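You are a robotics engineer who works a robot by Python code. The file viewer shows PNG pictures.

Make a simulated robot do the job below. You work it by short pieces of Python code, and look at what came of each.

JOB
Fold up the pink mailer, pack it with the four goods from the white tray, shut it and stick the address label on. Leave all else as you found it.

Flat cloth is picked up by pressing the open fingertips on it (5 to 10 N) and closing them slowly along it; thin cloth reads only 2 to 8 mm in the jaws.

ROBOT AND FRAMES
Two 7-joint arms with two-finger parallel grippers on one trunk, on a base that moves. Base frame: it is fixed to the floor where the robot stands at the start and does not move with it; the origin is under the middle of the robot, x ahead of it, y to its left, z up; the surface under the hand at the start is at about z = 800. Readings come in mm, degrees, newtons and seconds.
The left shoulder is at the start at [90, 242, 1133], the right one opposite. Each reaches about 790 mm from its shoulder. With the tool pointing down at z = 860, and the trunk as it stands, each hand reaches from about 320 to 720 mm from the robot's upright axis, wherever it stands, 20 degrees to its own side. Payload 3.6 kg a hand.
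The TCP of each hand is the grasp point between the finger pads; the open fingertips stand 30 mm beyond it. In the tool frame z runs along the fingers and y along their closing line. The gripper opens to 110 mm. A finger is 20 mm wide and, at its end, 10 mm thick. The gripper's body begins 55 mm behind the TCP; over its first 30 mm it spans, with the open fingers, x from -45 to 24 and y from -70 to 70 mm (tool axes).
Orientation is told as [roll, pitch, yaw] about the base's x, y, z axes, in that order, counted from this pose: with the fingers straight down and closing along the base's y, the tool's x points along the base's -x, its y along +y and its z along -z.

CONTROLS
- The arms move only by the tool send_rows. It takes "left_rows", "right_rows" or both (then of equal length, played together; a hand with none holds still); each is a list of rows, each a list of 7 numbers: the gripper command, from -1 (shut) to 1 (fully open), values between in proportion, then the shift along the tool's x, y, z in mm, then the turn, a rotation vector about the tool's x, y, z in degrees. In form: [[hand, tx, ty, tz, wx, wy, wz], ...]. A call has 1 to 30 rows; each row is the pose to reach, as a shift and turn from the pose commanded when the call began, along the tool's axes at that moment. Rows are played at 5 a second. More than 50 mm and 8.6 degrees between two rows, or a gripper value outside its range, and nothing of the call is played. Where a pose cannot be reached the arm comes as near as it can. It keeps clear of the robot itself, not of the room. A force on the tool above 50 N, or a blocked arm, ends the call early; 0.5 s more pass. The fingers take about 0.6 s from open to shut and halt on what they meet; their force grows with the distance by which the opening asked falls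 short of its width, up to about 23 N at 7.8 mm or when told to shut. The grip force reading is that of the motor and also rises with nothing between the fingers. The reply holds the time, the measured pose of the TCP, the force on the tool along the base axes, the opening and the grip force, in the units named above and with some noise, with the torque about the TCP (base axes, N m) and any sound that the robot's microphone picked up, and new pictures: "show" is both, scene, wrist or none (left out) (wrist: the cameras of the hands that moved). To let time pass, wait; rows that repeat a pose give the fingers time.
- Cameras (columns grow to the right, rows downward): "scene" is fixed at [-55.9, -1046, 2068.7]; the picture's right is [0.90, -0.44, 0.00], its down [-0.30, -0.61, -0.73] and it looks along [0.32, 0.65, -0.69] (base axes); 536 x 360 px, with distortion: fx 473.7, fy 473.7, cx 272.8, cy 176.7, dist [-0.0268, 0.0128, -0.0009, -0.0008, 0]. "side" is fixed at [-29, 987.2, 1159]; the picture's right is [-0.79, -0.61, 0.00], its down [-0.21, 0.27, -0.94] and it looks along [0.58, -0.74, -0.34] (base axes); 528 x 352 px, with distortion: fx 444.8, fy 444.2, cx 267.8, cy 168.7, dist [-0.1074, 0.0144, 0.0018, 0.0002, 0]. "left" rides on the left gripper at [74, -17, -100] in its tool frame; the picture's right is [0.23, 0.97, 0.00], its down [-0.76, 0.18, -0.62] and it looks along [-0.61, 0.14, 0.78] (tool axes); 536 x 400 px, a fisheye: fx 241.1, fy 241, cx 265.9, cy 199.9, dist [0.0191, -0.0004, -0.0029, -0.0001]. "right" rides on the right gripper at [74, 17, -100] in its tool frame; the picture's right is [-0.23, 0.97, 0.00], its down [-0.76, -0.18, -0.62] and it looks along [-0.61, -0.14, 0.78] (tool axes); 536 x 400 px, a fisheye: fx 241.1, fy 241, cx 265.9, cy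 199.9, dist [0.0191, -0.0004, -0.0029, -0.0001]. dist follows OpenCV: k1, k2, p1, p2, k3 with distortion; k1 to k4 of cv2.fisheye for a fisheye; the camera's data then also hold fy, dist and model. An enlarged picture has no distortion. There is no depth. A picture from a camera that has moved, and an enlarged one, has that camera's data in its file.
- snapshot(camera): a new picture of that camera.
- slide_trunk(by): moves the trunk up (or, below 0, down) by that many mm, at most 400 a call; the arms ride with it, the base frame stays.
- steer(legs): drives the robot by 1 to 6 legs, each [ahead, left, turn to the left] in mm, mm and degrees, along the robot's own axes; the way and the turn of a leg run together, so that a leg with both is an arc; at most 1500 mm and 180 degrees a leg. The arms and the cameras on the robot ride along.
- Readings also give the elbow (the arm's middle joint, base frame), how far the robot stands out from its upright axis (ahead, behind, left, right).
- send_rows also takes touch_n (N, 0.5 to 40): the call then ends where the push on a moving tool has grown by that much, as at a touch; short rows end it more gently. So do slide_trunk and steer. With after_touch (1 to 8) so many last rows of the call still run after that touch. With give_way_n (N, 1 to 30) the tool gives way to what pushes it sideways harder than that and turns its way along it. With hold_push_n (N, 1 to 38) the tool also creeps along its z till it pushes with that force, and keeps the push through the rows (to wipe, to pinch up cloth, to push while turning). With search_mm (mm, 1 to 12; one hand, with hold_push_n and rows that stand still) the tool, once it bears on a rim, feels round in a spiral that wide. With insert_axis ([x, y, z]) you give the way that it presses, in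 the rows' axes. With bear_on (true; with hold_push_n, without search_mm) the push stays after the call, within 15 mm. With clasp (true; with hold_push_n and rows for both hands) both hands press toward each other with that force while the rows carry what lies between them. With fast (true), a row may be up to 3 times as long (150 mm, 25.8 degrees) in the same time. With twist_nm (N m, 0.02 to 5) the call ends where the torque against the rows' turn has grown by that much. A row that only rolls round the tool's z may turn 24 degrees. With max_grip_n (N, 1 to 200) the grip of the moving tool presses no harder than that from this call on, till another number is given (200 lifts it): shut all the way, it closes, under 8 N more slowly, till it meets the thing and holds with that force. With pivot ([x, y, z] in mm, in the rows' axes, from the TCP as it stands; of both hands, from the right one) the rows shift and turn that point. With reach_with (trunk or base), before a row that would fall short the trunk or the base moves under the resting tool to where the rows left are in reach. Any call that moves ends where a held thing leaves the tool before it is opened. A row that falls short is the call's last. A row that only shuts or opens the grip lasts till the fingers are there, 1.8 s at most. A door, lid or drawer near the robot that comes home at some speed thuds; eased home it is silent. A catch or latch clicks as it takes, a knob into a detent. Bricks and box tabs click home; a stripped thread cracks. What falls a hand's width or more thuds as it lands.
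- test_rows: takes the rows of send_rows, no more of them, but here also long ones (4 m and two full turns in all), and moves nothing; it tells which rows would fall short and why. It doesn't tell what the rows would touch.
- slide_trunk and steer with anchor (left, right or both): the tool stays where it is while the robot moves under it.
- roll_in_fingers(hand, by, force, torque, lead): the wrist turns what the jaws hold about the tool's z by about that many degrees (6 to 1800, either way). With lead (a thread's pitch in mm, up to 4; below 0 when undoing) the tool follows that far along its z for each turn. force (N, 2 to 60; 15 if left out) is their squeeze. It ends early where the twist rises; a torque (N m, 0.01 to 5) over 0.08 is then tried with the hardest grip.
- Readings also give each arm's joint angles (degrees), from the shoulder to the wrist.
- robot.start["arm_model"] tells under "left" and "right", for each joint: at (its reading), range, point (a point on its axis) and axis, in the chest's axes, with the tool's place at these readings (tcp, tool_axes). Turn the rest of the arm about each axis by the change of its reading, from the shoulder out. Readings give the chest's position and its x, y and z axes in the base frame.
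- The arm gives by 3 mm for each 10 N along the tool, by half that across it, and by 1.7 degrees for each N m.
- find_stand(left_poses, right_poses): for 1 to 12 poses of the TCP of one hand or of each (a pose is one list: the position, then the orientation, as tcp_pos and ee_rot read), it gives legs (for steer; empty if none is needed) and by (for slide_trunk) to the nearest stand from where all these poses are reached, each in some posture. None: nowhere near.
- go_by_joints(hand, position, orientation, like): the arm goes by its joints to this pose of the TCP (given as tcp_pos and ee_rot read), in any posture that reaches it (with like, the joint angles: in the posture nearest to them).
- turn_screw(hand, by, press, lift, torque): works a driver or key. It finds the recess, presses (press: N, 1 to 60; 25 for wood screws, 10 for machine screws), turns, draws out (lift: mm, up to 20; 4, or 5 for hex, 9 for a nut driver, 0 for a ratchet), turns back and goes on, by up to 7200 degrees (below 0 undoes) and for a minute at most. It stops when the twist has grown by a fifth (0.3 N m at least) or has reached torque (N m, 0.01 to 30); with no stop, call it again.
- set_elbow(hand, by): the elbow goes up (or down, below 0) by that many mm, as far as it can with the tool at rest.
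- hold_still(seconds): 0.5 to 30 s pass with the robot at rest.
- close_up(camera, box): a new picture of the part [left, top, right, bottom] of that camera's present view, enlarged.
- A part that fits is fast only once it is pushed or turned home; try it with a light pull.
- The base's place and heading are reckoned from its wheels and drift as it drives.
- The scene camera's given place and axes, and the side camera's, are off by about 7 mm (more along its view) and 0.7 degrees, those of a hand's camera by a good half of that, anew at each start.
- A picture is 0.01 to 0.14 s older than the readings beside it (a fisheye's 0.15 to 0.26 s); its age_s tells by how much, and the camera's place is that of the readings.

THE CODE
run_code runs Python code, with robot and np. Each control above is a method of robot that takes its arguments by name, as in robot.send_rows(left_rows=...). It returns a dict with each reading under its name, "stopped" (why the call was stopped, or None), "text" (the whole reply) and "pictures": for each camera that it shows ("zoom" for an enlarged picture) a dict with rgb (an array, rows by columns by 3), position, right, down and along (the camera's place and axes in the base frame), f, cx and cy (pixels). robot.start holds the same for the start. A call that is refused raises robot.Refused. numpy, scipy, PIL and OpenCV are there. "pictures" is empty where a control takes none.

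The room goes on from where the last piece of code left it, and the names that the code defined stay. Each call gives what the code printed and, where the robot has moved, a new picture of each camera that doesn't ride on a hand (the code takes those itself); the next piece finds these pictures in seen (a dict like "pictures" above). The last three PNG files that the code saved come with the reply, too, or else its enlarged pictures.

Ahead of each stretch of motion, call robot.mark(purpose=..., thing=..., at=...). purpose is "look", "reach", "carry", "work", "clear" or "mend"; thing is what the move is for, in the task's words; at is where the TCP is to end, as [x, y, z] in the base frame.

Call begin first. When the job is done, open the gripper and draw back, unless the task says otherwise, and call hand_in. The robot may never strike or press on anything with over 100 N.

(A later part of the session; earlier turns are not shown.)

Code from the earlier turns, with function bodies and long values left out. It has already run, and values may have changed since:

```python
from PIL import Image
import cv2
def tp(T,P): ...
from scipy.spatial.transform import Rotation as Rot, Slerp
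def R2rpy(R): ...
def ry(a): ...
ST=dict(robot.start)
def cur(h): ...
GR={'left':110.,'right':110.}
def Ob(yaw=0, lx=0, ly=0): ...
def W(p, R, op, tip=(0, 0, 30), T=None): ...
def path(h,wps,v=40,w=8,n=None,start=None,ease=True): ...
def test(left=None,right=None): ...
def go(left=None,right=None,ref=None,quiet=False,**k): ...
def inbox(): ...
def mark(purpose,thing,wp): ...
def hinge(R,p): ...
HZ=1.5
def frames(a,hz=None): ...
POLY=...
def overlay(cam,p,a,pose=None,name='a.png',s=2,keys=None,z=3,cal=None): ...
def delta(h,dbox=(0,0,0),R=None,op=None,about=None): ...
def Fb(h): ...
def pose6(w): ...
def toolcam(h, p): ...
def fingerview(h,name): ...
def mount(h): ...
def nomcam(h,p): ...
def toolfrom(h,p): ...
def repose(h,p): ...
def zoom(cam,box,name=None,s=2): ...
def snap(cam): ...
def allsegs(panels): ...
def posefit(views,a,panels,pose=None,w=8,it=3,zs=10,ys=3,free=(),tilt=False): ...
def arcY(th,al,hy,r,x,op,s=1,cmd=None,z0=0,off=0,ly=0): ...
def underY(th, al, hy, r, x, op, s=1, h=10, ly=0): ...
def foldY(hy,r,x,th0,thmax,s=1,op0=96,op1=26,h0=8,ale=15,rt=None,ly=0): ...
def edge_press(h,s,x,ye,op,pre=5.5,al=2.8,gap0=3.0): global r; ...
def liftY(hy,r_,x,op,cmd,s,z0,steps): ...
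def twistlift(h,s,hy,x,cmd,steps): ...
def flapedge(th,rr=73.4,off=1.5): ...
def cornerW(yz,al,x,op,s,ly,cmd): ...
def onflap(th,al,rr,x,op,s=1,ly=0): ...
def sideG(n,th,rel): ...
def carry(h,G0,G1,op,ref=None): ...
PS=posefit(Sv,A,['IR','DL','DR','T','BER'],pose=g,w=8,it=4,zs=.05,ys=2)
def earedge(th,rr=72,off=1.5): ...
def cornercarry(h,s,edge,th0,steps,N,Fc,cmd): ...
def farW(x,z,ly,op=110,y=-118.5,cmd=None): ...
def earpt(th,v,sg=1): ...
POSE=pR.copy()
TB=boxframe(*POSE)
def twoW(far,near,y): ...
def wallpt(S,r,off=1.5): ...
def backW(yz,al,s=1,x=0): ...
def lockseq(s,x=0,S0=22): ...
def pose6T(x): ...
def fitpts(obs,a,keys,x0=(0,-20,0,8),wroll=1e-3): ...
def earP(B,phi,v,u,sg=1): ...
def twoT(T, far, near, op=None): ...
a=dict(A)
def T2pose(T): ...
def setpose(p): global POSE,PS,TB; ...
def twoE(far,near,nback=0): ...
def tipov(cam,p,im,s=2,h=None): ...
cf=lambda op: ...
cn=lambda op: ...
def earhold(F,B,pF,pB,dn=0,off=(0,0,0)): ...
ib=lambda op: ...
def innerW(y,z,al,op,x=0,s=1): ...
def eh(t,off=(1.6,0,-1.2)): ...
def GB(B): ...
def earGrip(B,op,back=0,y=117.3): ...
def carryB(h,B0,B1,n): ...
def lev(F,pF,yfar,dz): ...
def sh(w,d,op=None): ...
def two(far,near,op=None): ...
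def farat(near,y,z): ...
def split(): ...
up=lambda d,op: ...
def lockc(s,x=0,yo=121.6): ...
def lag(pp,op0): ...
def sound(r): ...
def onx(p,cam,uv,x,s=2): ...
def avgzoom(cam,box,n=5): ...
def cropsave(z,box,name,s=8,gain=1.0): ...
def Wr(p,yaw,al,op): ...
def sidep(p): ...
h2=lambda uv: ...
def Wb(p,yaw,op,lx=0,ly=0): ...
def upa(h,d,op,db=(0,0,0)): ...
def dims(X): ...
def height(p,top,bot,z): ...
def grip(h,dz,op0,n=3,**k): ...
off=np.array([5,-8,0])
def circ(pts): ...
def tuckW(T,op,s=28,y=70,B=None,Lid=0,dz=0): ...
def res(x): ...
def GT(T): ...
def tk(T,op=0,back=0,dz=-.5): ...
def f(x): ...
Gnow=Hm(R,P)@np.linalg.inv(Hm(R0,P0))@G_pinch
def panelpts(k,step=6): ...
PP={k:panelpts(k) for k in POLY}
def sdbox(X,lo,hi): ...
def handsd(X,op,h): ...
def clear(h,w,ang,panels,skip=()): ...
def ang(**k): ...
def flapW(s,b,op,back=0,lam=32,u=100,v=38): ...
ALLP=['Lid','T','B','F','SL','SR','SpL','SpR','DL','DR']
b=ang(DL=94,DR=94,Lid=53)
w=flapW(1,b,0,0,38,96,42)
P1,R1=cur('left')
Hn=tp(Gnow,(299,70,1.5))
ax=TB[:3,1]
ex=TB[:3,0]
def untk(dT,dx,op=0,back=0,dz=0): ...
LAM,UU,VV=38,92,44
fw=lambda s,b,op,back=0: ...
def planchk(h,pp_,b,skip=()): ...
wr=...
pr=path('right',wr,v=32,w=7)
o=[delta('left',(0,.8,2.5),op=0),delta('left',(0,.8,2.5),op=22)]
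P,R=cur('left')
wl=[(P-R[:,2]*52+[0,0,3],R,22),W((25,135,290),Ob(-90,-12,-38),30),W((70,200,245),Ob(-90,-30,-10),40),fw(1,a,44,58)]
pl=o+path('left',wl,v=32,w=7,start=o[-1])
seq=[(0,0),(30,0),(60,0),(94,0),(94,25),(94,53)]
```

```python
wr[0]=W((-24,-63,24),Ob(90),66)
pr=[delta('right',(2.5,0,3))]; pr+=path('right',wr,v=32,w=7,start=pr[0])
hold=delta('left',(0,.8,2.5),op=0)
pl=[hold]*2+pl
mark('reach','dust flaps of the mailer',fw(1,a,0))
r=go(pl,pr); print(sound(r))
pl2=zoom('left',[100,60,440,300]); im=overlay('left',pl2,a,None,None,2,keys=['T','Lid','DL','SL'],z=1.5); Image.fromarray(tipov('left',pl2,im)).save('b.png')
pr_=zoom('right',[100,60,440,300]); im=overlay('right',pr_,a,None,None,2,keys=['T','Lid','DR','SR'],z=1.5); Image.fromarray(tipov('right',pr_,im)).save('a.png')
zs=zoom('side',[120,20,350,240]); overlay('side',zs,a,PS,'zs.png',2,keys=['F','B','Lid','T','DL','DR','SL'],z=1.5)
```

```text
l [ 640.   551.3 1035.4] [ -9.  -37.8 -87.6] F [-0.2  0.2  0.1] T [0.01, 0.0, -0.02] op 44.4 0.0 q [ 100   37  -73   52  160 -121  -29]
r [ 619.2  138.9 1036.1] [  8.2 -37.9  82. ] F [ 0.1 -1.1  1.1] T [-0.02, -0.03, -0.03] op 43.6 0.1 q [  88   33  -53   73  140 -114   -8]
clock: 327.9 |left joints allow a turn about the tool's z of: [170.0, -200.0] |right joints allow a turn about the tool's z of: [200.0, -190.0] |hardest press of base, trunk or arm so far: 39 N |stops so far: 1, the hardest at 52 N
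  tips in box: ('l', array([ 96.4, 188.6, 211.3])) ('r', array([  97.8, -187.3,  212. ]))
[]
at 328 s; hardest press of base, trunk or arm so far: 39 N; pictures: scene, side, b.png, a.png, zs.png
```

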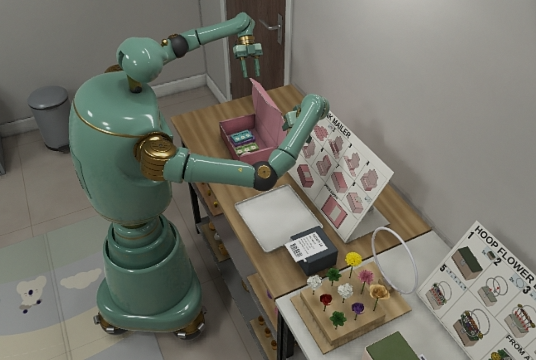

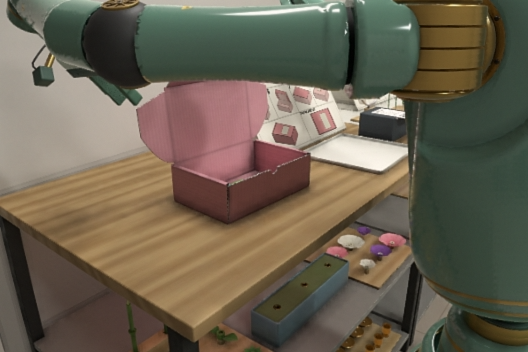

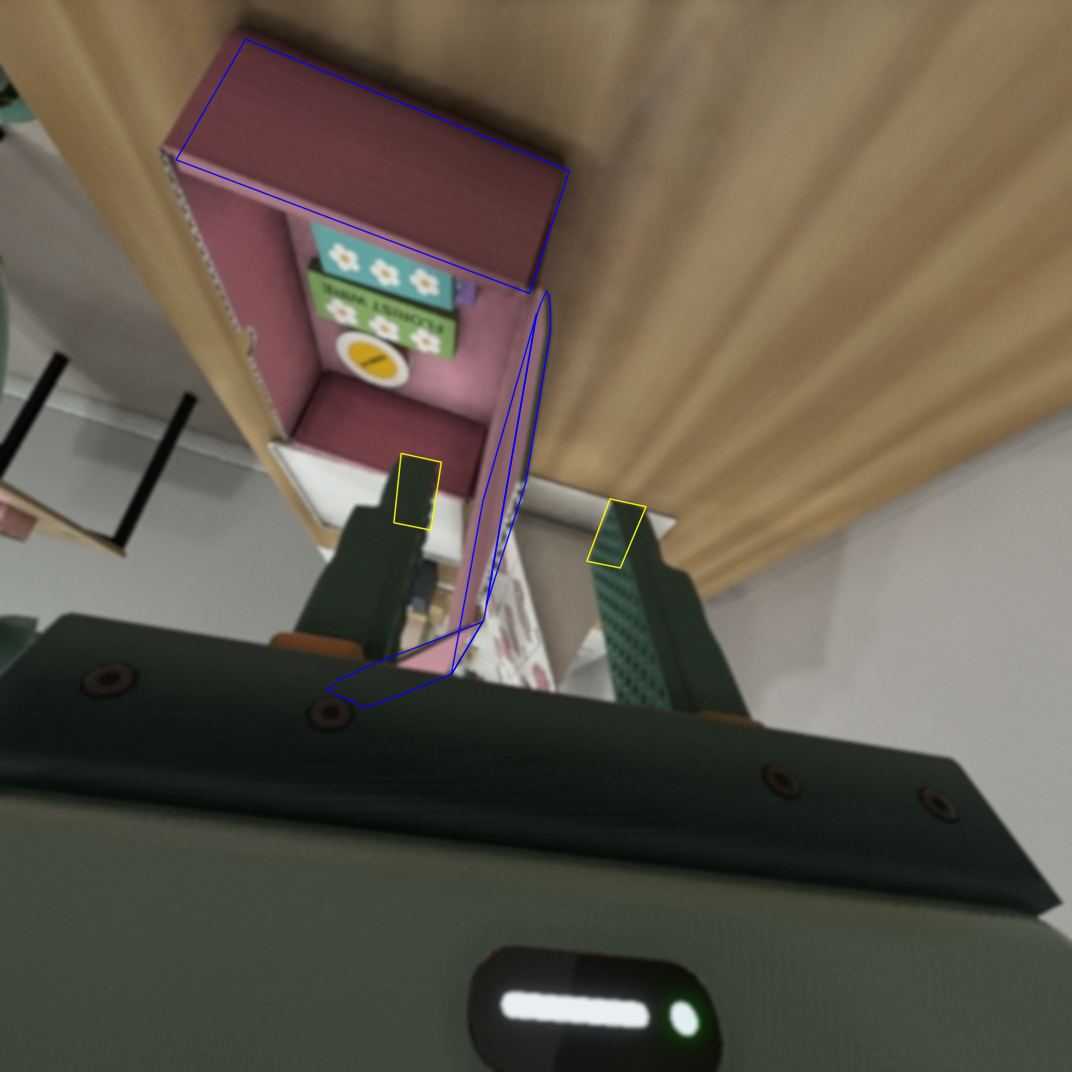

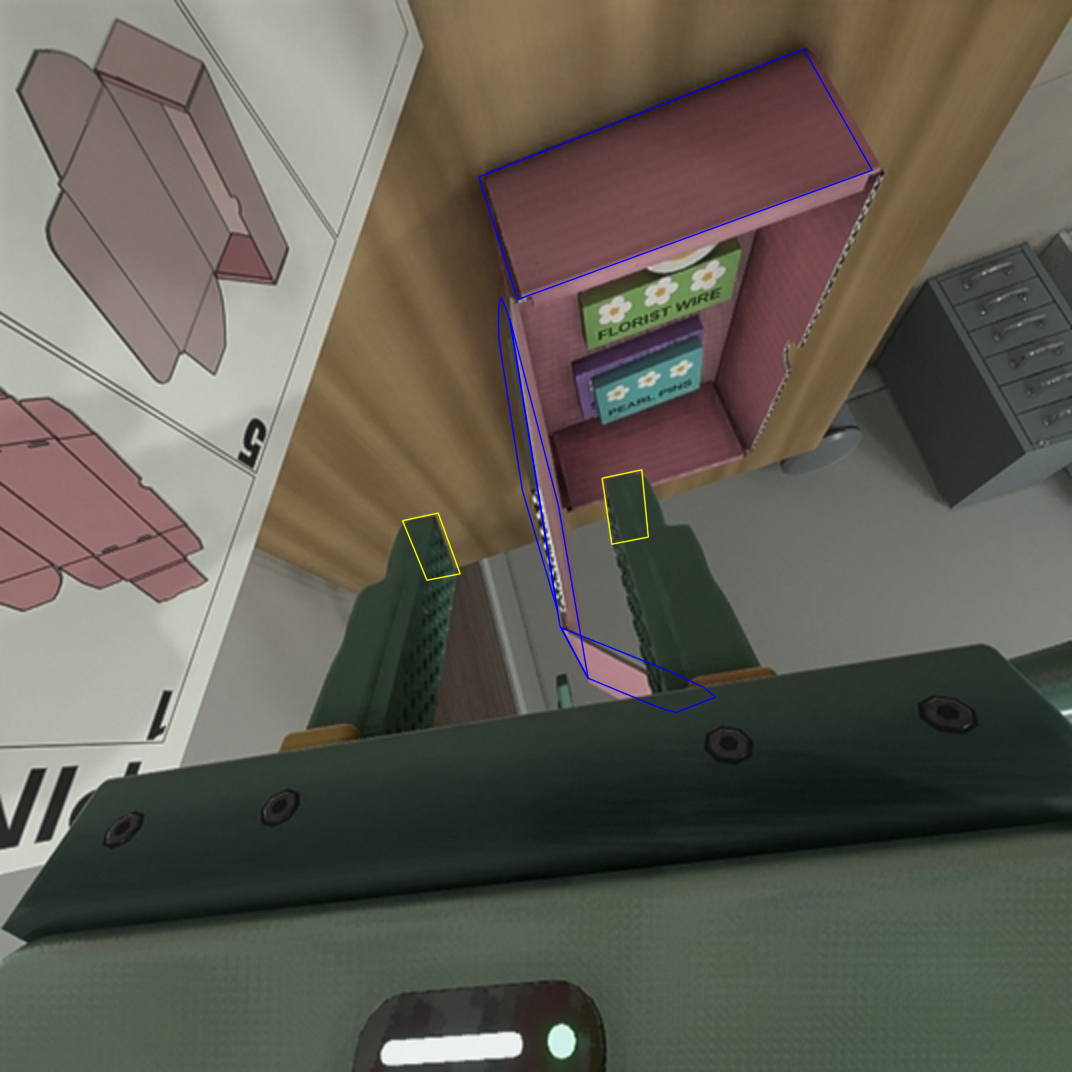

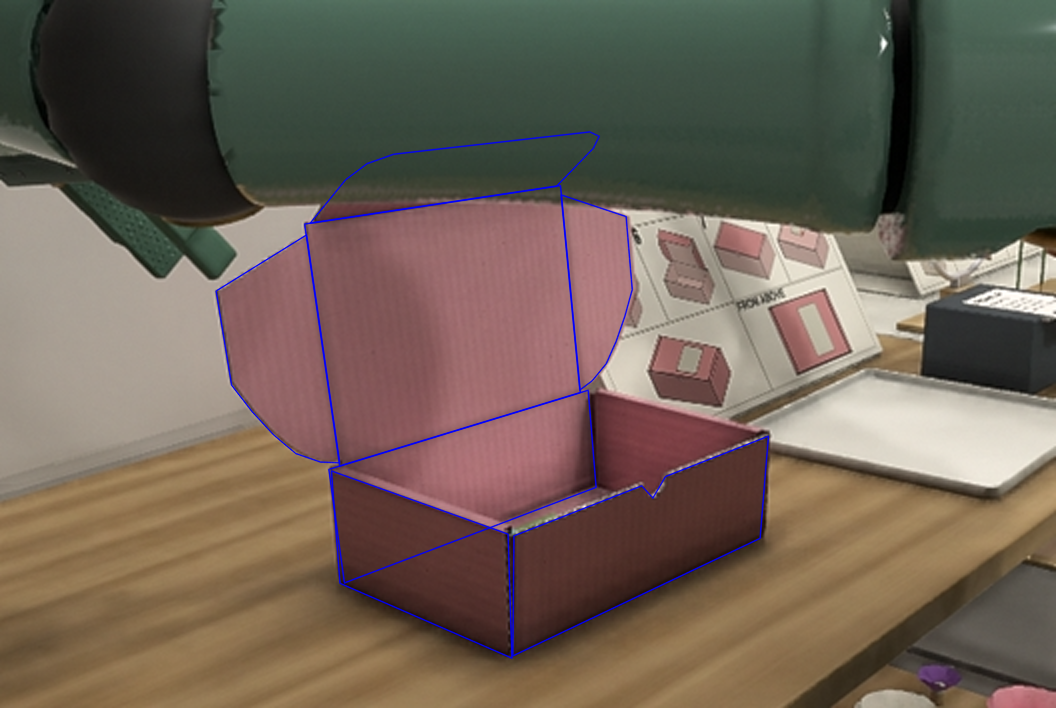

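```python
ob=[('left',pl2,2,'SL',(-77.6,119.5,0),(243,28)),('left',pl2,2,'SL',(-77.6,194,0),(164,148)),('left',pl2,2,'SL',(77.6,119.5,0),(566,171)),('left',pl2,2,'DL',(215.5,174,1.4),(520,483)),('left',pl2,2,'DL',(269.7,174,1.4),(484,605)),
('right',pr_,2,'SR',(-77.6,-119.5,0),(810,47)),('right',pr_,2,'SR',(-77.6,-194,0),(880,169)),('right',pr_,2,'SR',(77.6,-119.5,0),(480,176)),('right',pr_,2,'DR',(215.5,-174,1.4),(534,490)),('right',pr_,2,'DR',(269.7,-174,1.4),(562,610))]
xq=fitpts(ob,a,['Lid'],x0=(0,0,0,0),wroll=10)
setpose(T2pose(pose6T(np.r_[xq[:3],0]))); a['Lid']=xq[4]; print(POSE)
pl=path('left',[fw(1,a,36,30),fw(1,a,22)],n=5)+[fw(1,a,o) for o in(10,0,0)]
pr=path('right',[fw(-1,a,36,30),fw(-1,a,22)],n=5)+[fw(-1,a,o) for o in(10,0,0)]
r=go(pl,pr,max_grip_n=200); print(Fb('left'),Fb('right'),ST['left_ft_torque'],ST['right_ft_torque'])
pl2=zoom('left',[100,60,440,300]); im=overlay('left',pl2,a,None,None,2,keys=['T','Lid','DL','SL'],z=1.5); Image.fromarray(tipov('left',pl2,im)).save('b.png')
pr_=zoom('right',[100,60,440,300]); im=overlay('right',pr_,a,None,None,2,keys=['T','Lid','DR','SR'],z=1.5); Image.fromarray(tipov('right',pr_,im)).save('a.png')
zb=zoom('scene',[195,50,305,170]); zb['position']=np.array(zb['position'])+off; overlay('scene',zb,a,None,'g3.png',2,keys=['F','B','Lid','T','DL','DR','SL'],z=1.5)
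```

```text
[-1.3  1.5 -0.2  0.2] {'Lid': -1.4} res [ 1.8  2.1  1.9 48.4 38.2  1.1  1.6  1.1 49.5 38.3]
[528.6 351.4  -3.3 800.7]
l [633.6 513.9 988.9] [ -8.7 -37.6 -88.1] F [1.  1.4 0.5] T [-0.03, 0.04, -0.03] op 2.1 22.9 q [  90   35  -62   59  148 -116  -27]
r [615.  175.1 993.1] [  8.5 -37.4  81.4] F [-0.3  0.3  1. ] T [-0.17, -0.01, 0.06] op 2.3 22.9 q [  83   30  -54   75  132 -107   -9]
clock: 330.3 |left joints allow a turn about the tool's z of: [170.0, -210.0] |right joints allow a turn about the tool's z of: [210.0, -190.0] |hardest press of base, trunk or arm so far: 39 N |stops so far: 1, the hardest at 52 N
  tips in box: ('l', array([ 92.6, 149.8, 164.7])) ('r', array([  93.6, -152.7,  168.8]))
[0.9 1.5 0.5] [-0.3  0.3  1. ] [-0.03, 0.04, -0.03] [-0.17, -0.01, 0.06]
at 330 s; hardest press of base, trunk or arm so far: 39 N; pictures: scene, side, b.png, a.png, g3.png
```

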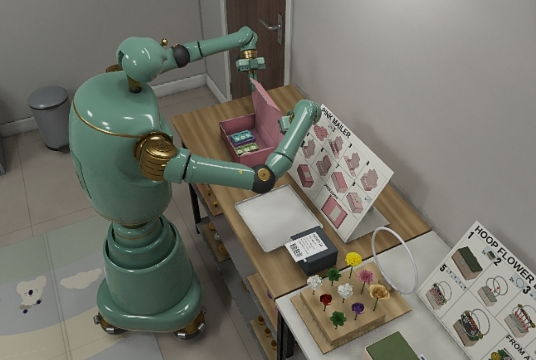

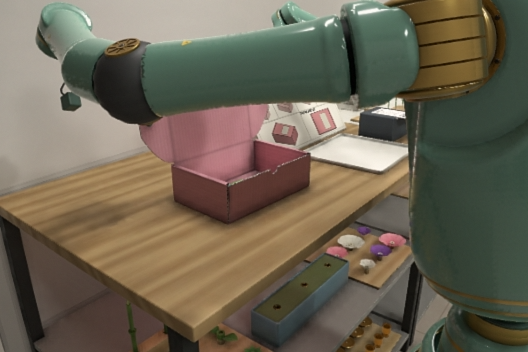

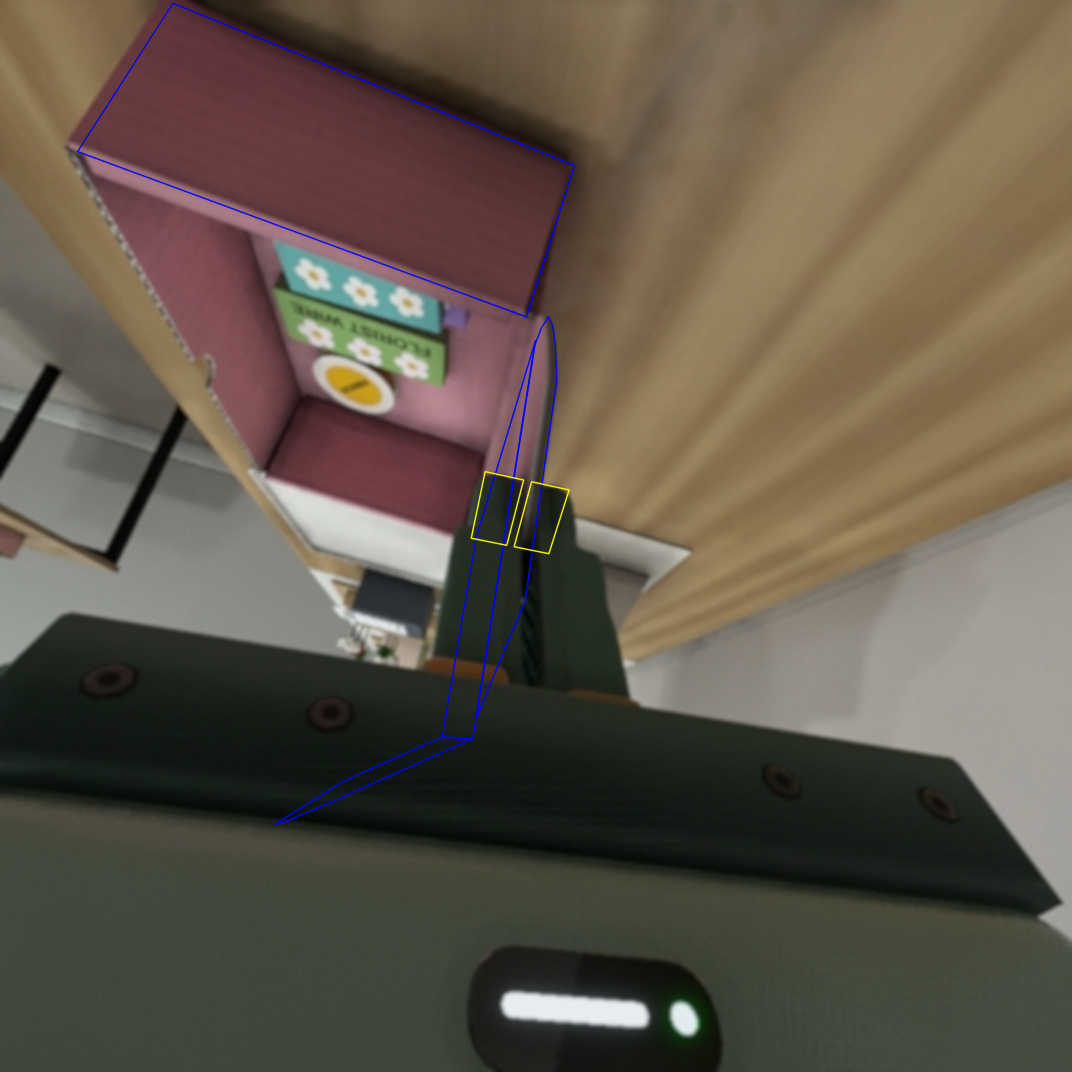

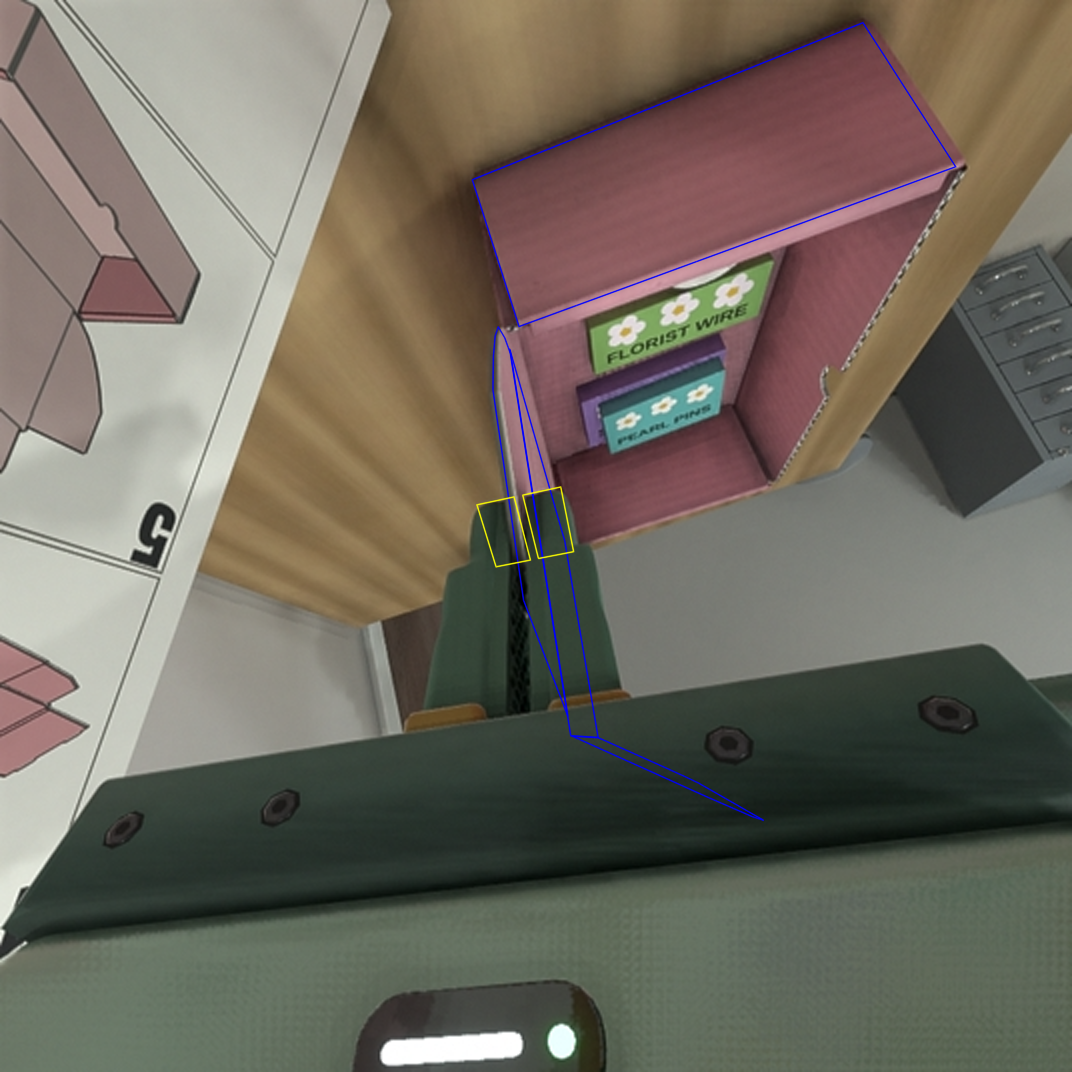

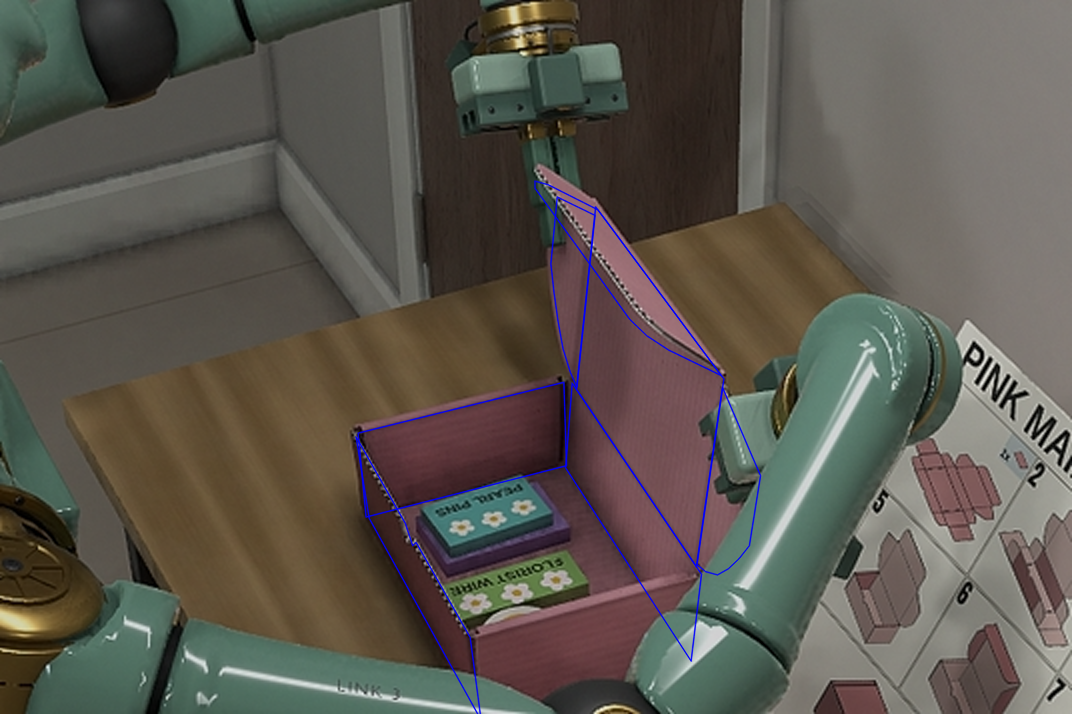

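```python
import inspect
ps=snap('scene'); pd=snap('side')
overlay('scene',ps,a,name='a.png',s=2); overlay('side',pd,a,pose=PS,name='b.png',s=2)
pl=snap('left'); pr=snap('right')
im=np.hstack([pl['rgb'],pr['rgb']]); Image.fromarray(im).resize((1608,600)).save('c.png')
print(POLY); print(HZ); print(ST['left_tcp_pos'],ST['right_tcp_pos'],ST['left_opening'],ST['right_opening'],GR)
```

```text
{'base': [(-76, -119), (76, -119), (76, 119), (-76, 119)], 'F': [(-76, -116.8), (-76, 116.8), (-150, 116.8), (-150, 11), (-139, 0), (-150, -11), (-150, -116.8)], 'B': [(76, -116.8), (76, 116.8), (150.5, 116.8), (150.5, -116.8)], 'Lid': [(150.5, -108.5), (150.5, 108.5), (299, 108.5), (299, -108.5)], 'T': [(299, -104.5), (299, 104.5), (345, 103.8), (360, 97), (367, 82), (367, -82), (360, -97), (345, -103.8)], 'FEL': [(-79, 116.3), (-79, 184), (-83, 188.3), (-132.5, 188.3), (-145, 163), (-148.3, 116.3)], 'BEL': [(79, 116.3), (79, 184), (83, 188.3), (132.5, 188.3), (145, 163), (148.3, 116.3)], 'SL': [(-77.6, 119), (-77.6, 194), (77.6, 194), (77.6, 119)], 'SpL': [(-73.4, 194), (-73.4, 200), (73.4, 200), (73.4, 194)], 'IL': [(-73.4, 200), (-70.4, 273.4), (70.4, 273.4), (73.4, 200)], 'DL': [(152.5, 108.2), (156.5, 122), (166, 138.5), (180.5, 151.5), (197.5, 163.5), (215.5, 174), (269.7, 174), (292.6, 108.2)], 'FER': [(-79, -116.3), (-79, -184), (-83, -188.3), (-132.5, -188.3), (-145, -163), (-148.3, -116.3)], 'BER': [(79, -116.3), (79, -184), (83, -188.3), (132.5, -188.3), (145, -163), (148.3, -116.3)], 'SR': [(-77.6, -119), (-77.6, -194), (77.6, -194), (77.6, -119)], 'SpR': [(-73.4, -194), (-73.4, -200), (73.4, -200), (73.4, -194)], 'IR': [(-73.4, -200), (-70.4, -273.4), (70.4, -273.4), (73.4, -200)], 'DR': [(152.5, -108.2), (156.5, -122), (166, -138.5), (180.5, -151.5), (197.5, -163.5), (215.5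, -174), (269.7, -174), (292.6, -108.2)]}
1.5
[633.6, 513.9, 988.9] [615.0, 175.1, 993.1] 2.1 2.3 {'left': 0.0, 'right': 0.0}
at 330 s; hardest press of base, trunk or arm so far: 39 N; pictures: a.png, b.png, c.png
```

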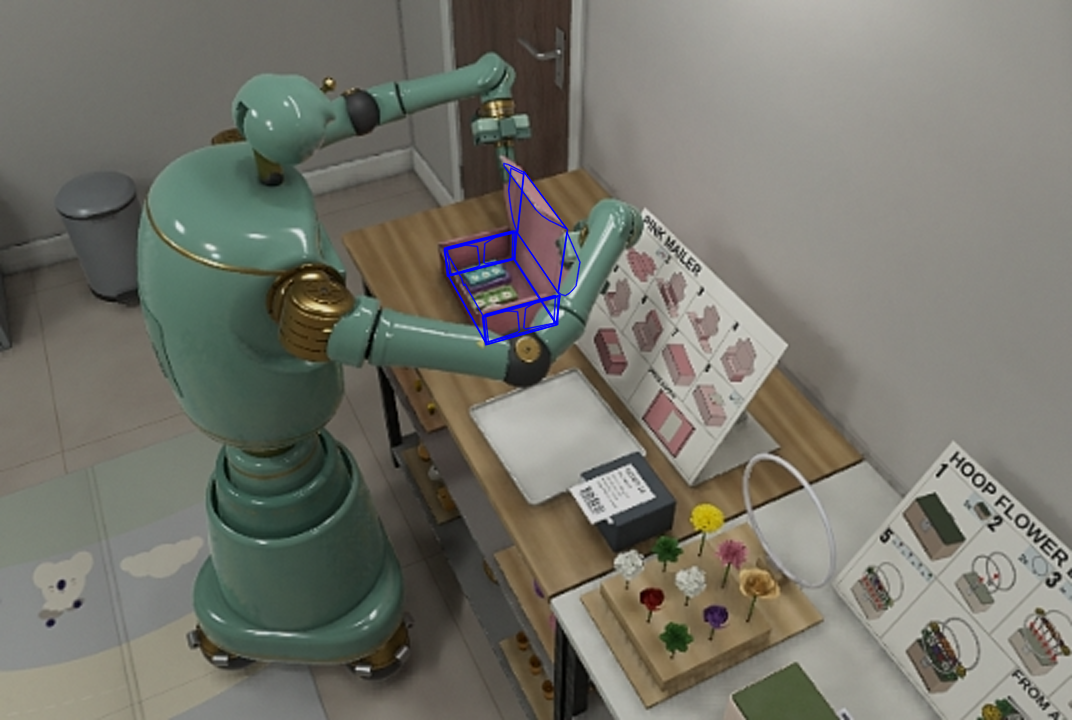

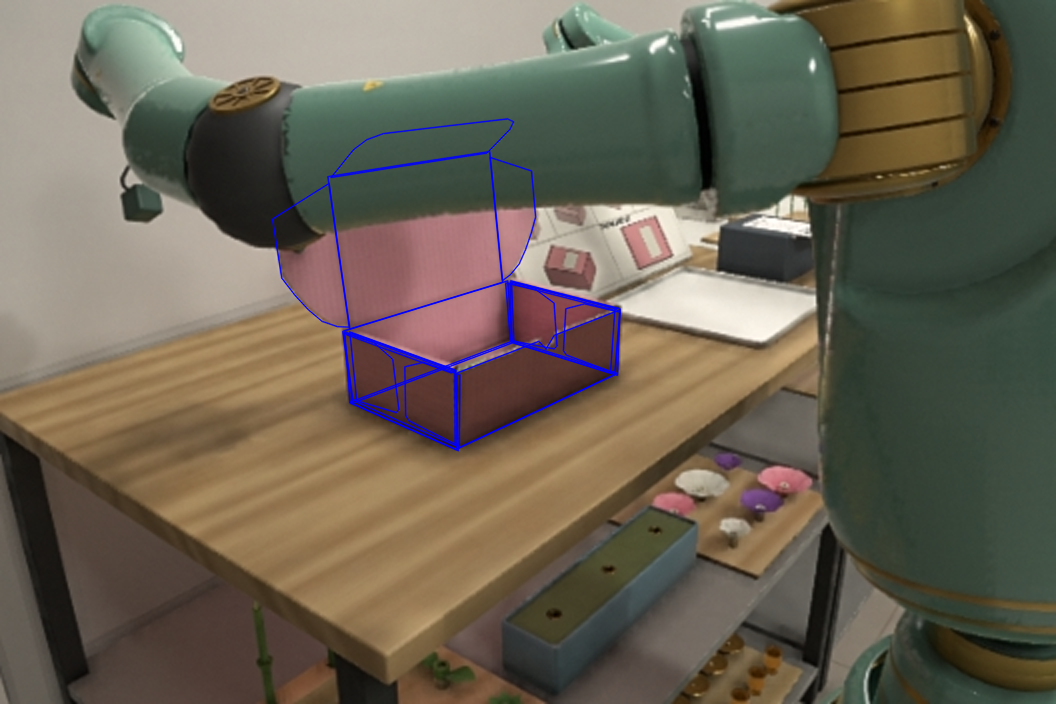

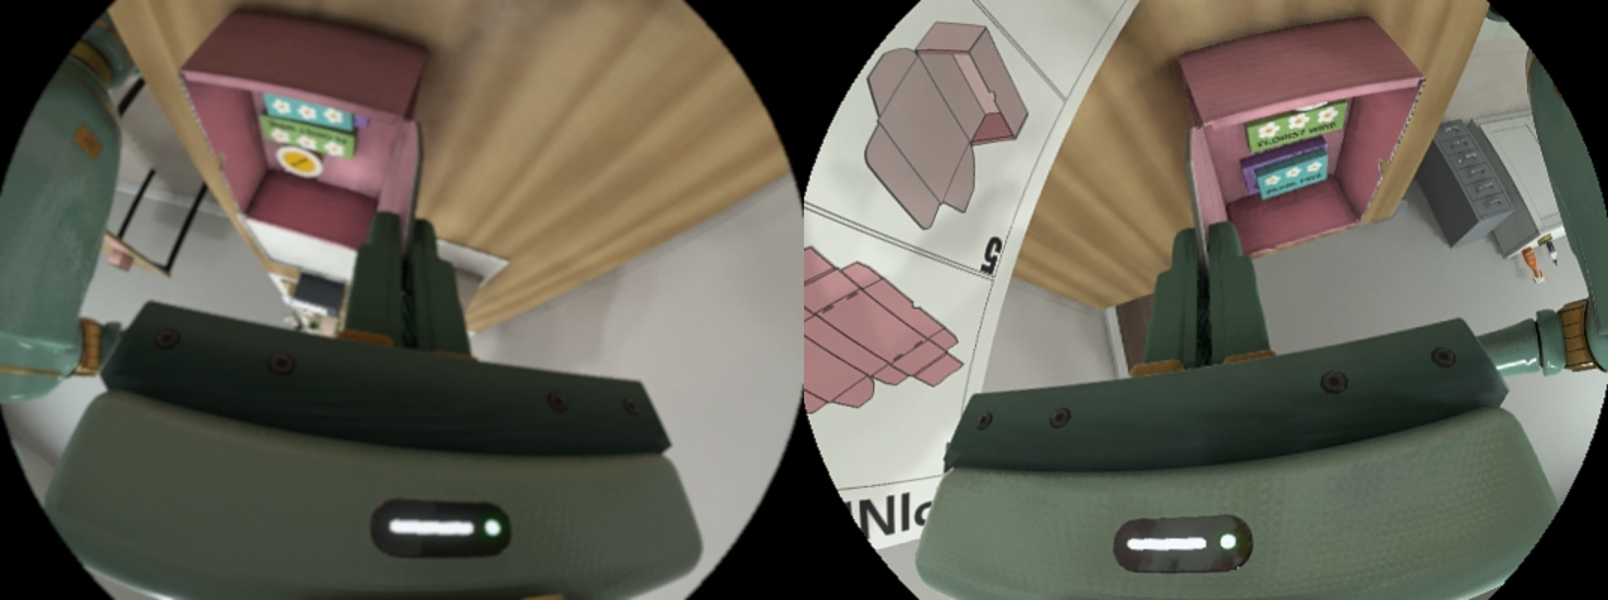

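```python
G0={h:TB@frames(a)[k] for h,k in(('left','DL'),('right','DR'))}
H0={h:cur(h) for h in('left','right')}
def flapPose(h,D,L,op=0,B=None,back=0):
    k='DL' if h=='left' else 'DR'
    b=ang(DL=D,DR=D,Lid=L)
    if B is not None: b['B']=B
    G=TB@frames(b)[k]@np.linalg.inv(G0[h]); P,R=H0[h]
    R2=G[:3,:3]@R
    return (tp(G,P)-R2[:,2]*back,R2,float(op))
L0=float(a['Lid'])
seq=[(D,L0) for D in np.linspace(0,94,16)[1:]]+[(94,L) for L in np.linspace(L0,53,12)[1:]]
pl_=[flapPose('left',*s) for s in seq]; pr_=[flapPose('right',*s) for s in seq]
test(pl_,pr_)
for s,l,r in list(zip(seq,pl_,pr_))[::3]+[(seq[-1],pl_[-1],pr_[-1])]:
    b=ang(DL=s[0],DR=s[0],Lid=s[1])
    print(np.round(s,0),np.round(l[0]),np.round(R2rpy(l[1])),np.round(r[0]),np.round(R2rpy(r[1])),clear('left',l,b,[k for k in ALLP if k!='DL']),clear('right',r,b,[k for k in ALLP if k!='DR']))
```

```text
TEST every row is in reach
[ 6. -1.] [627. 514. 990.] [ -9. -37. -82.] [608. 176. 994.] [  8. -37.  75.] (32.0, 'Lid', 'tip+') (34.9, 'Lid', 'tip-')
[25. -1.] [608. 509. 992.] [ -8. -35. -64.] [589. 183. 996.] [  7. -35.  57.] (32.1, 'Lid', 'tip+') (35.0, 'Lid', 'tip-')
[44. -1.] [592. 499. 994.] [ -6. -33. -46.] [573. 196. 998.] [  6. -33.  39.] (32.2, 'Lid', 'tip+') (35.1, 'Lid', 'tip-')
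[63. -1.] [579. 483. 995.] [ -4. -32. -29.] [ 562.  213. 1000.] [  4. -32.  22.] (17.3, 'T', 'block') (20.8, 'T', 'block')
[81. -1.] [573. 465. 996.] [ -1. -31. -11.] [ 557.  233. 1000.] [  1. -31.   5.] (4.9, 'T', 'block') (9.2, 'T', 'block')
[94.  4.] [562. 452. 992.] [  0. -36.   0.] [547. 247. 996.] [ -0. -36.  -7.] (-2.3, 'T', 'block') (2.5, 'T', 'block')
[94. 18.] [534. 454. 973.] [ -1. -51.   2.] [519. 249. 977.] [  1. -51.  -8.] (-2.3, 'T', 'block') (2.5, 'T', 'block')
[94. 33.] [512. 455. 949.] [ -4. -66.   4.] [496. 250. 951.] [  4. -65. -11.] (-2.3, 'T', 'block') (2.5, 'T', 'block')
[94. 48.] [497. 456. 919.] [-15. -80.  15.] [480. 251. 921.] [ 15. -80. -22.] (-2.3, 'T', 'block') (2.5, 'T', 'block')
[94. 53.] [494. 456. 909.] [-31. -85.  31.] [477. 251. 910.] [ 31. -84. -37.] (-2.3, 'T', 'block') (2.5, 'T', 'block')
at 330 s; hardest press of base, trunk or arm so far: 39 N; pictures: scene, side
```

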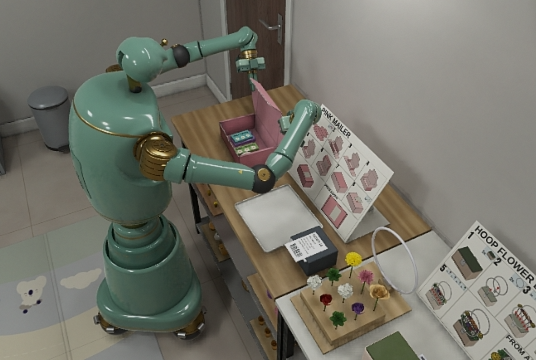

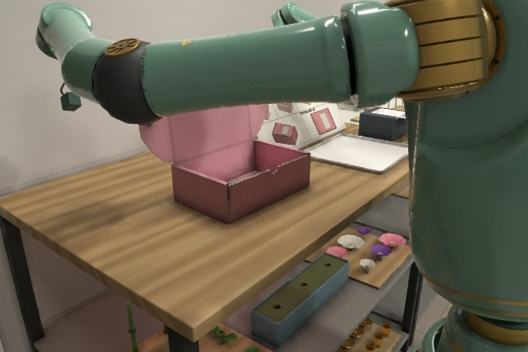

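```python
u=np.r_[0.5,np.ones(14),0.5]; Ds=94*np.cumsum(u)/u.sum()
pl_=[flapPose('left',D,L0) for D in Ds]; pr_=[flapPose('right',D,L0) for D in Ds]
mark('work','dust flaps of the pink mailer',pl_[-1])
r=go(pl_,pr_)
print(Fb('left'),Fb('right'))
a['DL']=a['DR']=94
ps=snap('scene'); pd=snap('side')
overlay('side',pd,a,pose=PS,name='b.png',s=2)
pl=snap('left'); pr=snap('right')
im=np.hstack([overlay('left',pl,a,name=None,s=2),overlay('right',pr,a,name=None,s=2)]); Image.fromarray(im).save('c.png')
z=zoom('scene',[180,40,330,190],'a.png',2)
```

```text
l [576.2 453.7 995.6] [  0.5 -31.7   1.1] F [-1.2  5.4 -0.3] T [0.18, -0.18, 0.16] op 2.1 23.4 q [ 102   41  -84  115   94 -105  109]
r [561.  243.9 999.8] [ -0.7 -31.   -7.4] F [ 0.9 -4.9  1.5] T [-0.04, 0.08, -0.22] op 2.3 22.8 q [ 102   20  -84  106  101 -120  132]
clock: 333.9 |left joints allow a turn about the tool's z of: [270.0, -70.0] |right joints allow a turn about the tool's z of: [50.0, -300.0] |hardest press of base, trunk or arm so far: 39 N |stops so far: 1, the hardest at 52 N
  tips in box: ('l', array([ 57.4, 106.3, 169.4])) ('r', array([  53.9, -106.9,  173.4]))
[-1.5  5.3 -0.3] [ 1.2 -4.8  1.5]
at 334 s; hardest press of base, trunk or arm so far: 39 N; pictures: scene, side, b.png, a.png
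```

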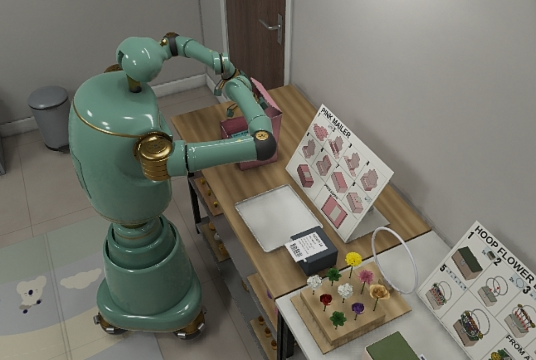

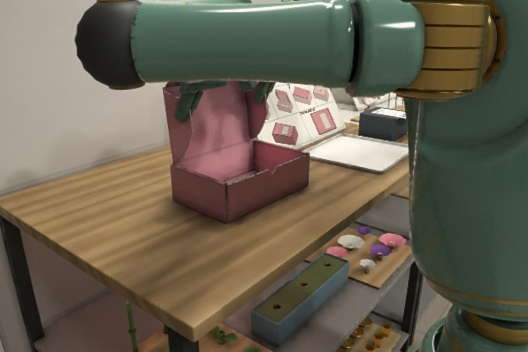

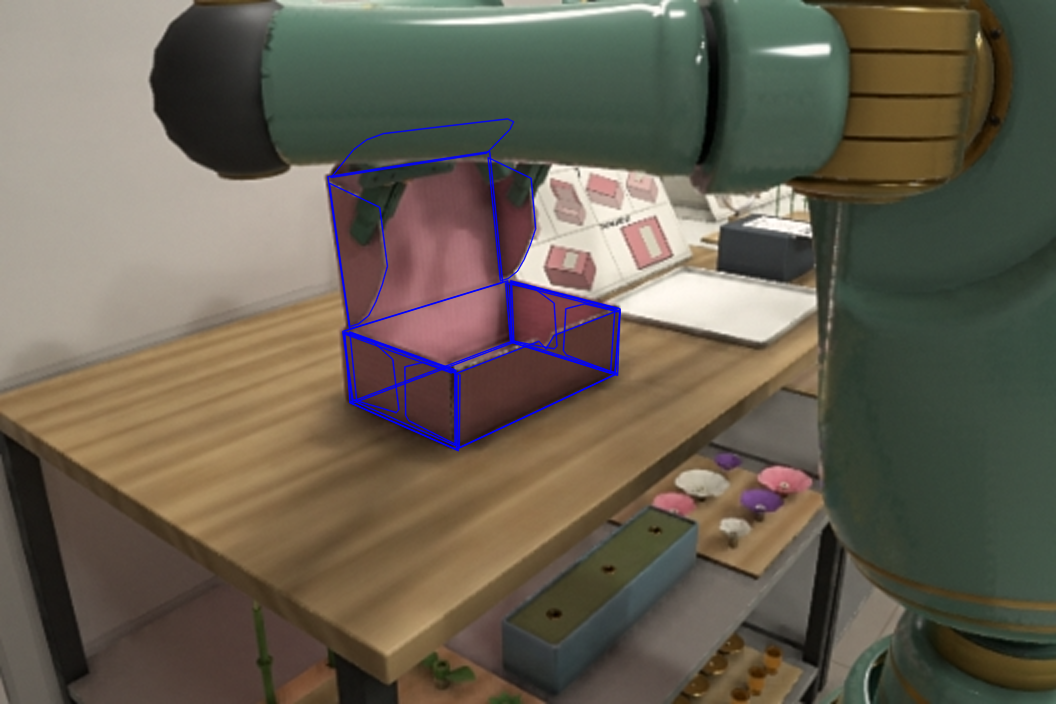

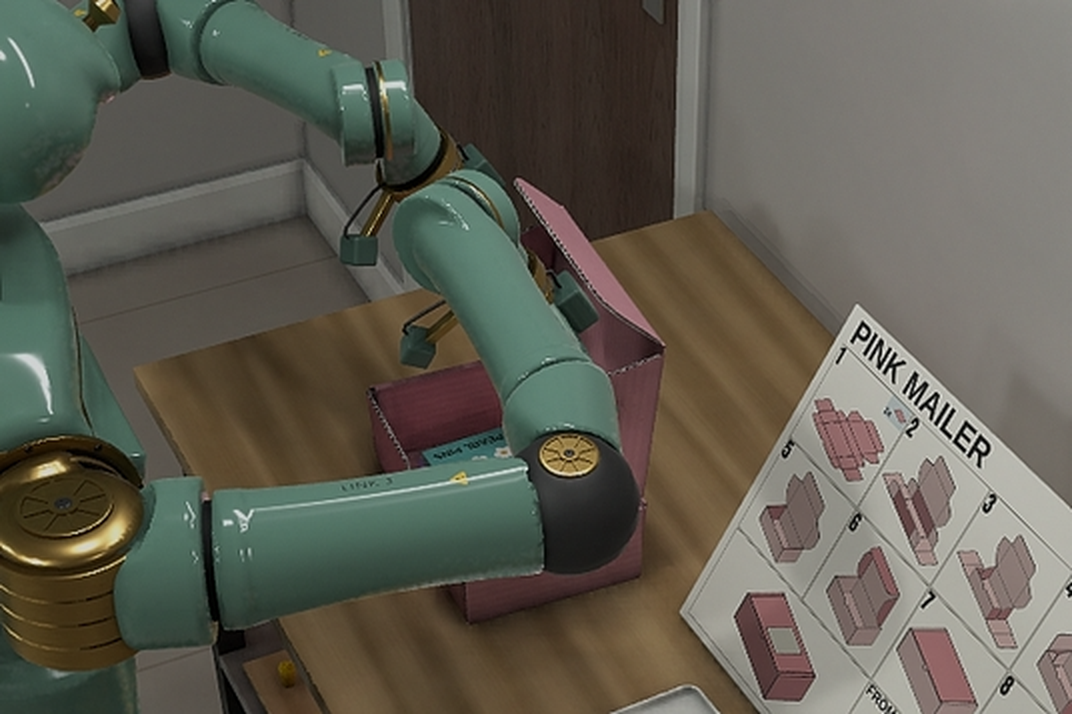

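```python
zl=zoom('left',[120,0,400,260],None); zr=zoom('right',[136,0,416,260],None)
overlay('left',zl,a,name='a.png',s=2,keys=['DL','SL','IL','SpL','F','B'],z=1.5); overlay('right',zr,a,name='b.png',s=2,keys=['DR','SR','IR','SpR','F','B'],z=1.5)
print([tp(np.linalg.inv(TB),p[0]+p[1]@[0,0,30]) for p in (pl_[-1],pr_[-1])])
```

```text
[array([ 52.8, 104. , 169.5]), array([  50.4, -104.3,  174.1])]
at 334 s; hardest press of base, trunk or arm so far: 39 N; pictures: a.png, b.png
```

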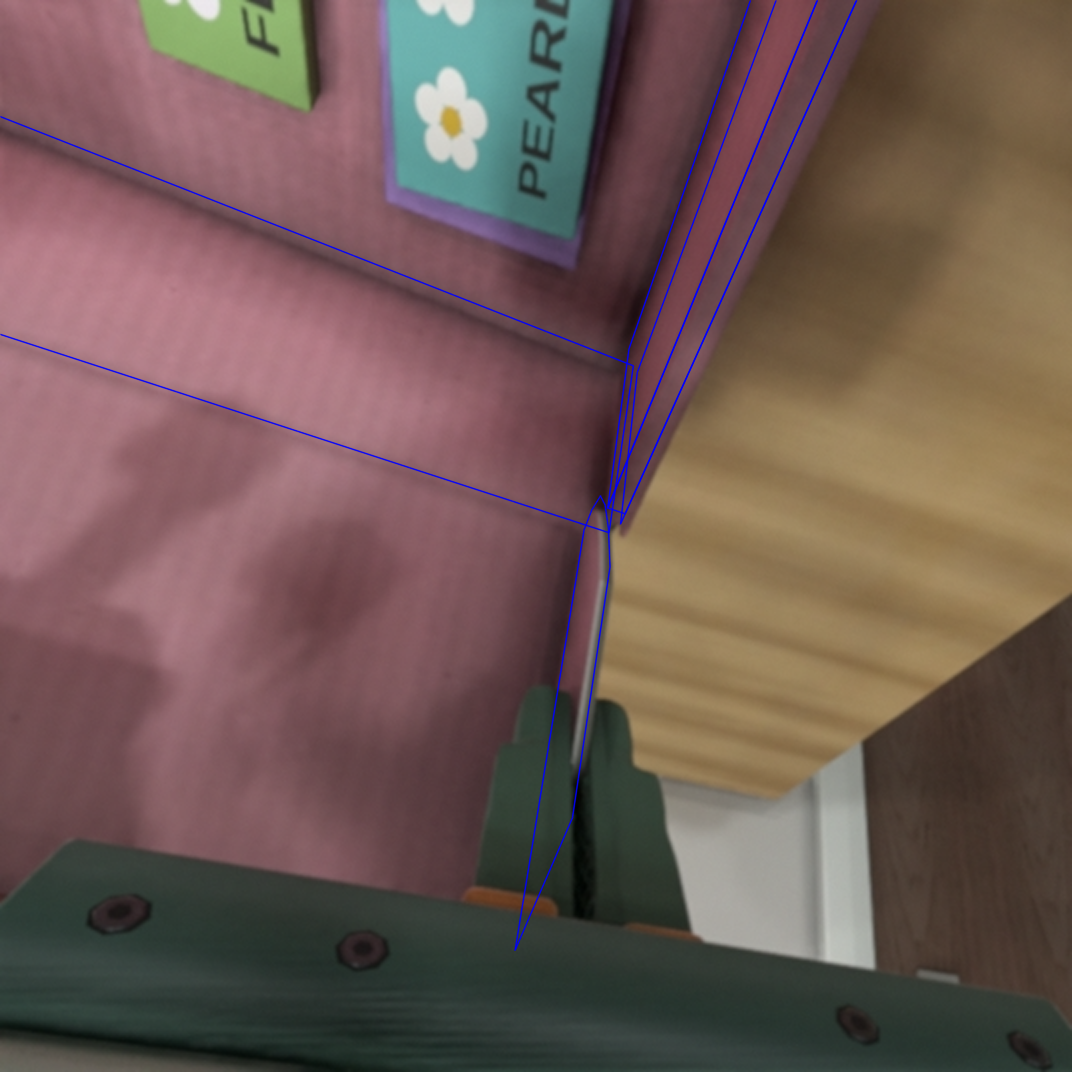

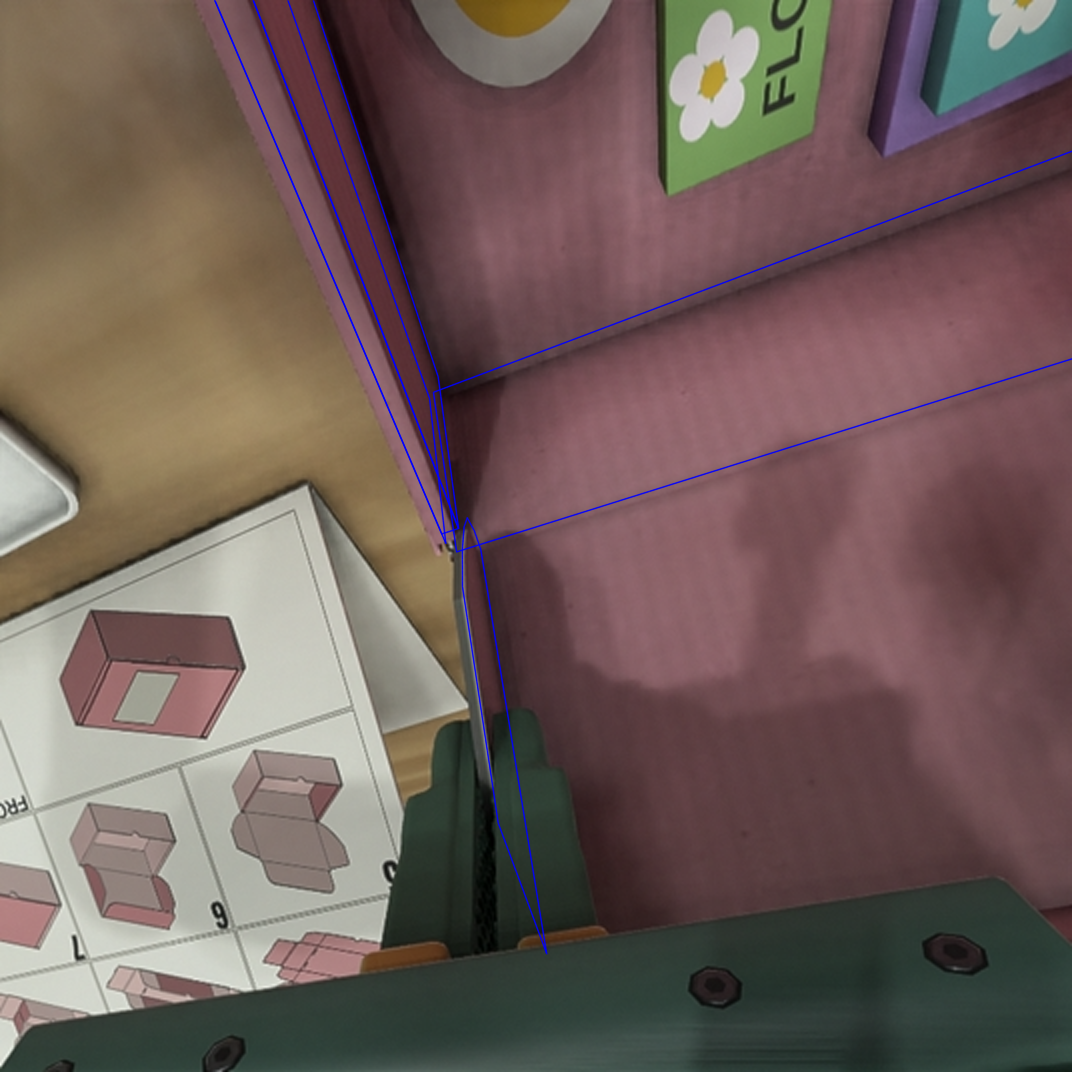

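```python
H1={h:cur(h) for h in('left','right')}
def lidPose(h,dl,op=0,dy=0,back=0,hx=83.5,hz=75.6):
    G=TB@hinge(ry(-dl),(hx,0,hz))@np.linalg.inv(TB); P,R=H1[h]; R2=G[:3,:3]@R
    return (tp(G,P)+TB[:3,1]*dy-R2[:,2]*back,R2,float(op))
def camlow(h,w):
    cy=-17 if h=='left' else 17
    X=np.array([[x,y,z] for x in(54,96) for y in(cy-20,cy+20) for z in(-125,-82)]); return (w[0]+X@w[1].T)[:,2].min()
for dl in(50,53,55,57,60):
    l=lidPose('left',dl); rr=lidPose('right',dl)
    print(dl,np.round(l[0]),np.round(rr[0]),round(camlow('left',l),1),round(camlow('right',rr),1),tp(np.linalg.inv(TB),l[0]+l[1]@[0,0,30]))
u=np.r_[0.5,np.ones(10),0.5]; dls=55*np.cumsum(u)/u.sum()
pl_=[lidPose('left',d) for d in dls]; pr_=[lidPose('right',d) for d in dls]
test(pl_,pr_)
```

```text
50 [500. 458. 921.] [483. 248. 921.] 837.9 839.4 [ -5.1 106.3 115.9]
53 [498. 458. 915.] [480. 249. 915.] 826.8 827.9 [ -7.1 106.3 111.2]
55 [496. 458. 910.] [479. 249. 910.] 819.5 820.4 [ -8.3 106.3 108. ]
57 [495. 458. 906.] [478. 249. 906.] 812.2 812.9 [ -9.4 106.3 104.8]
60 [494. 458. 900.] [477. 249. 899.] 800.3 801.2 [-10.8 106.3  99.9]
TEST every row is in reach
at 334 s; hardest press of base, trunk or arm so far: 39 N; pictures: scene, side
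```

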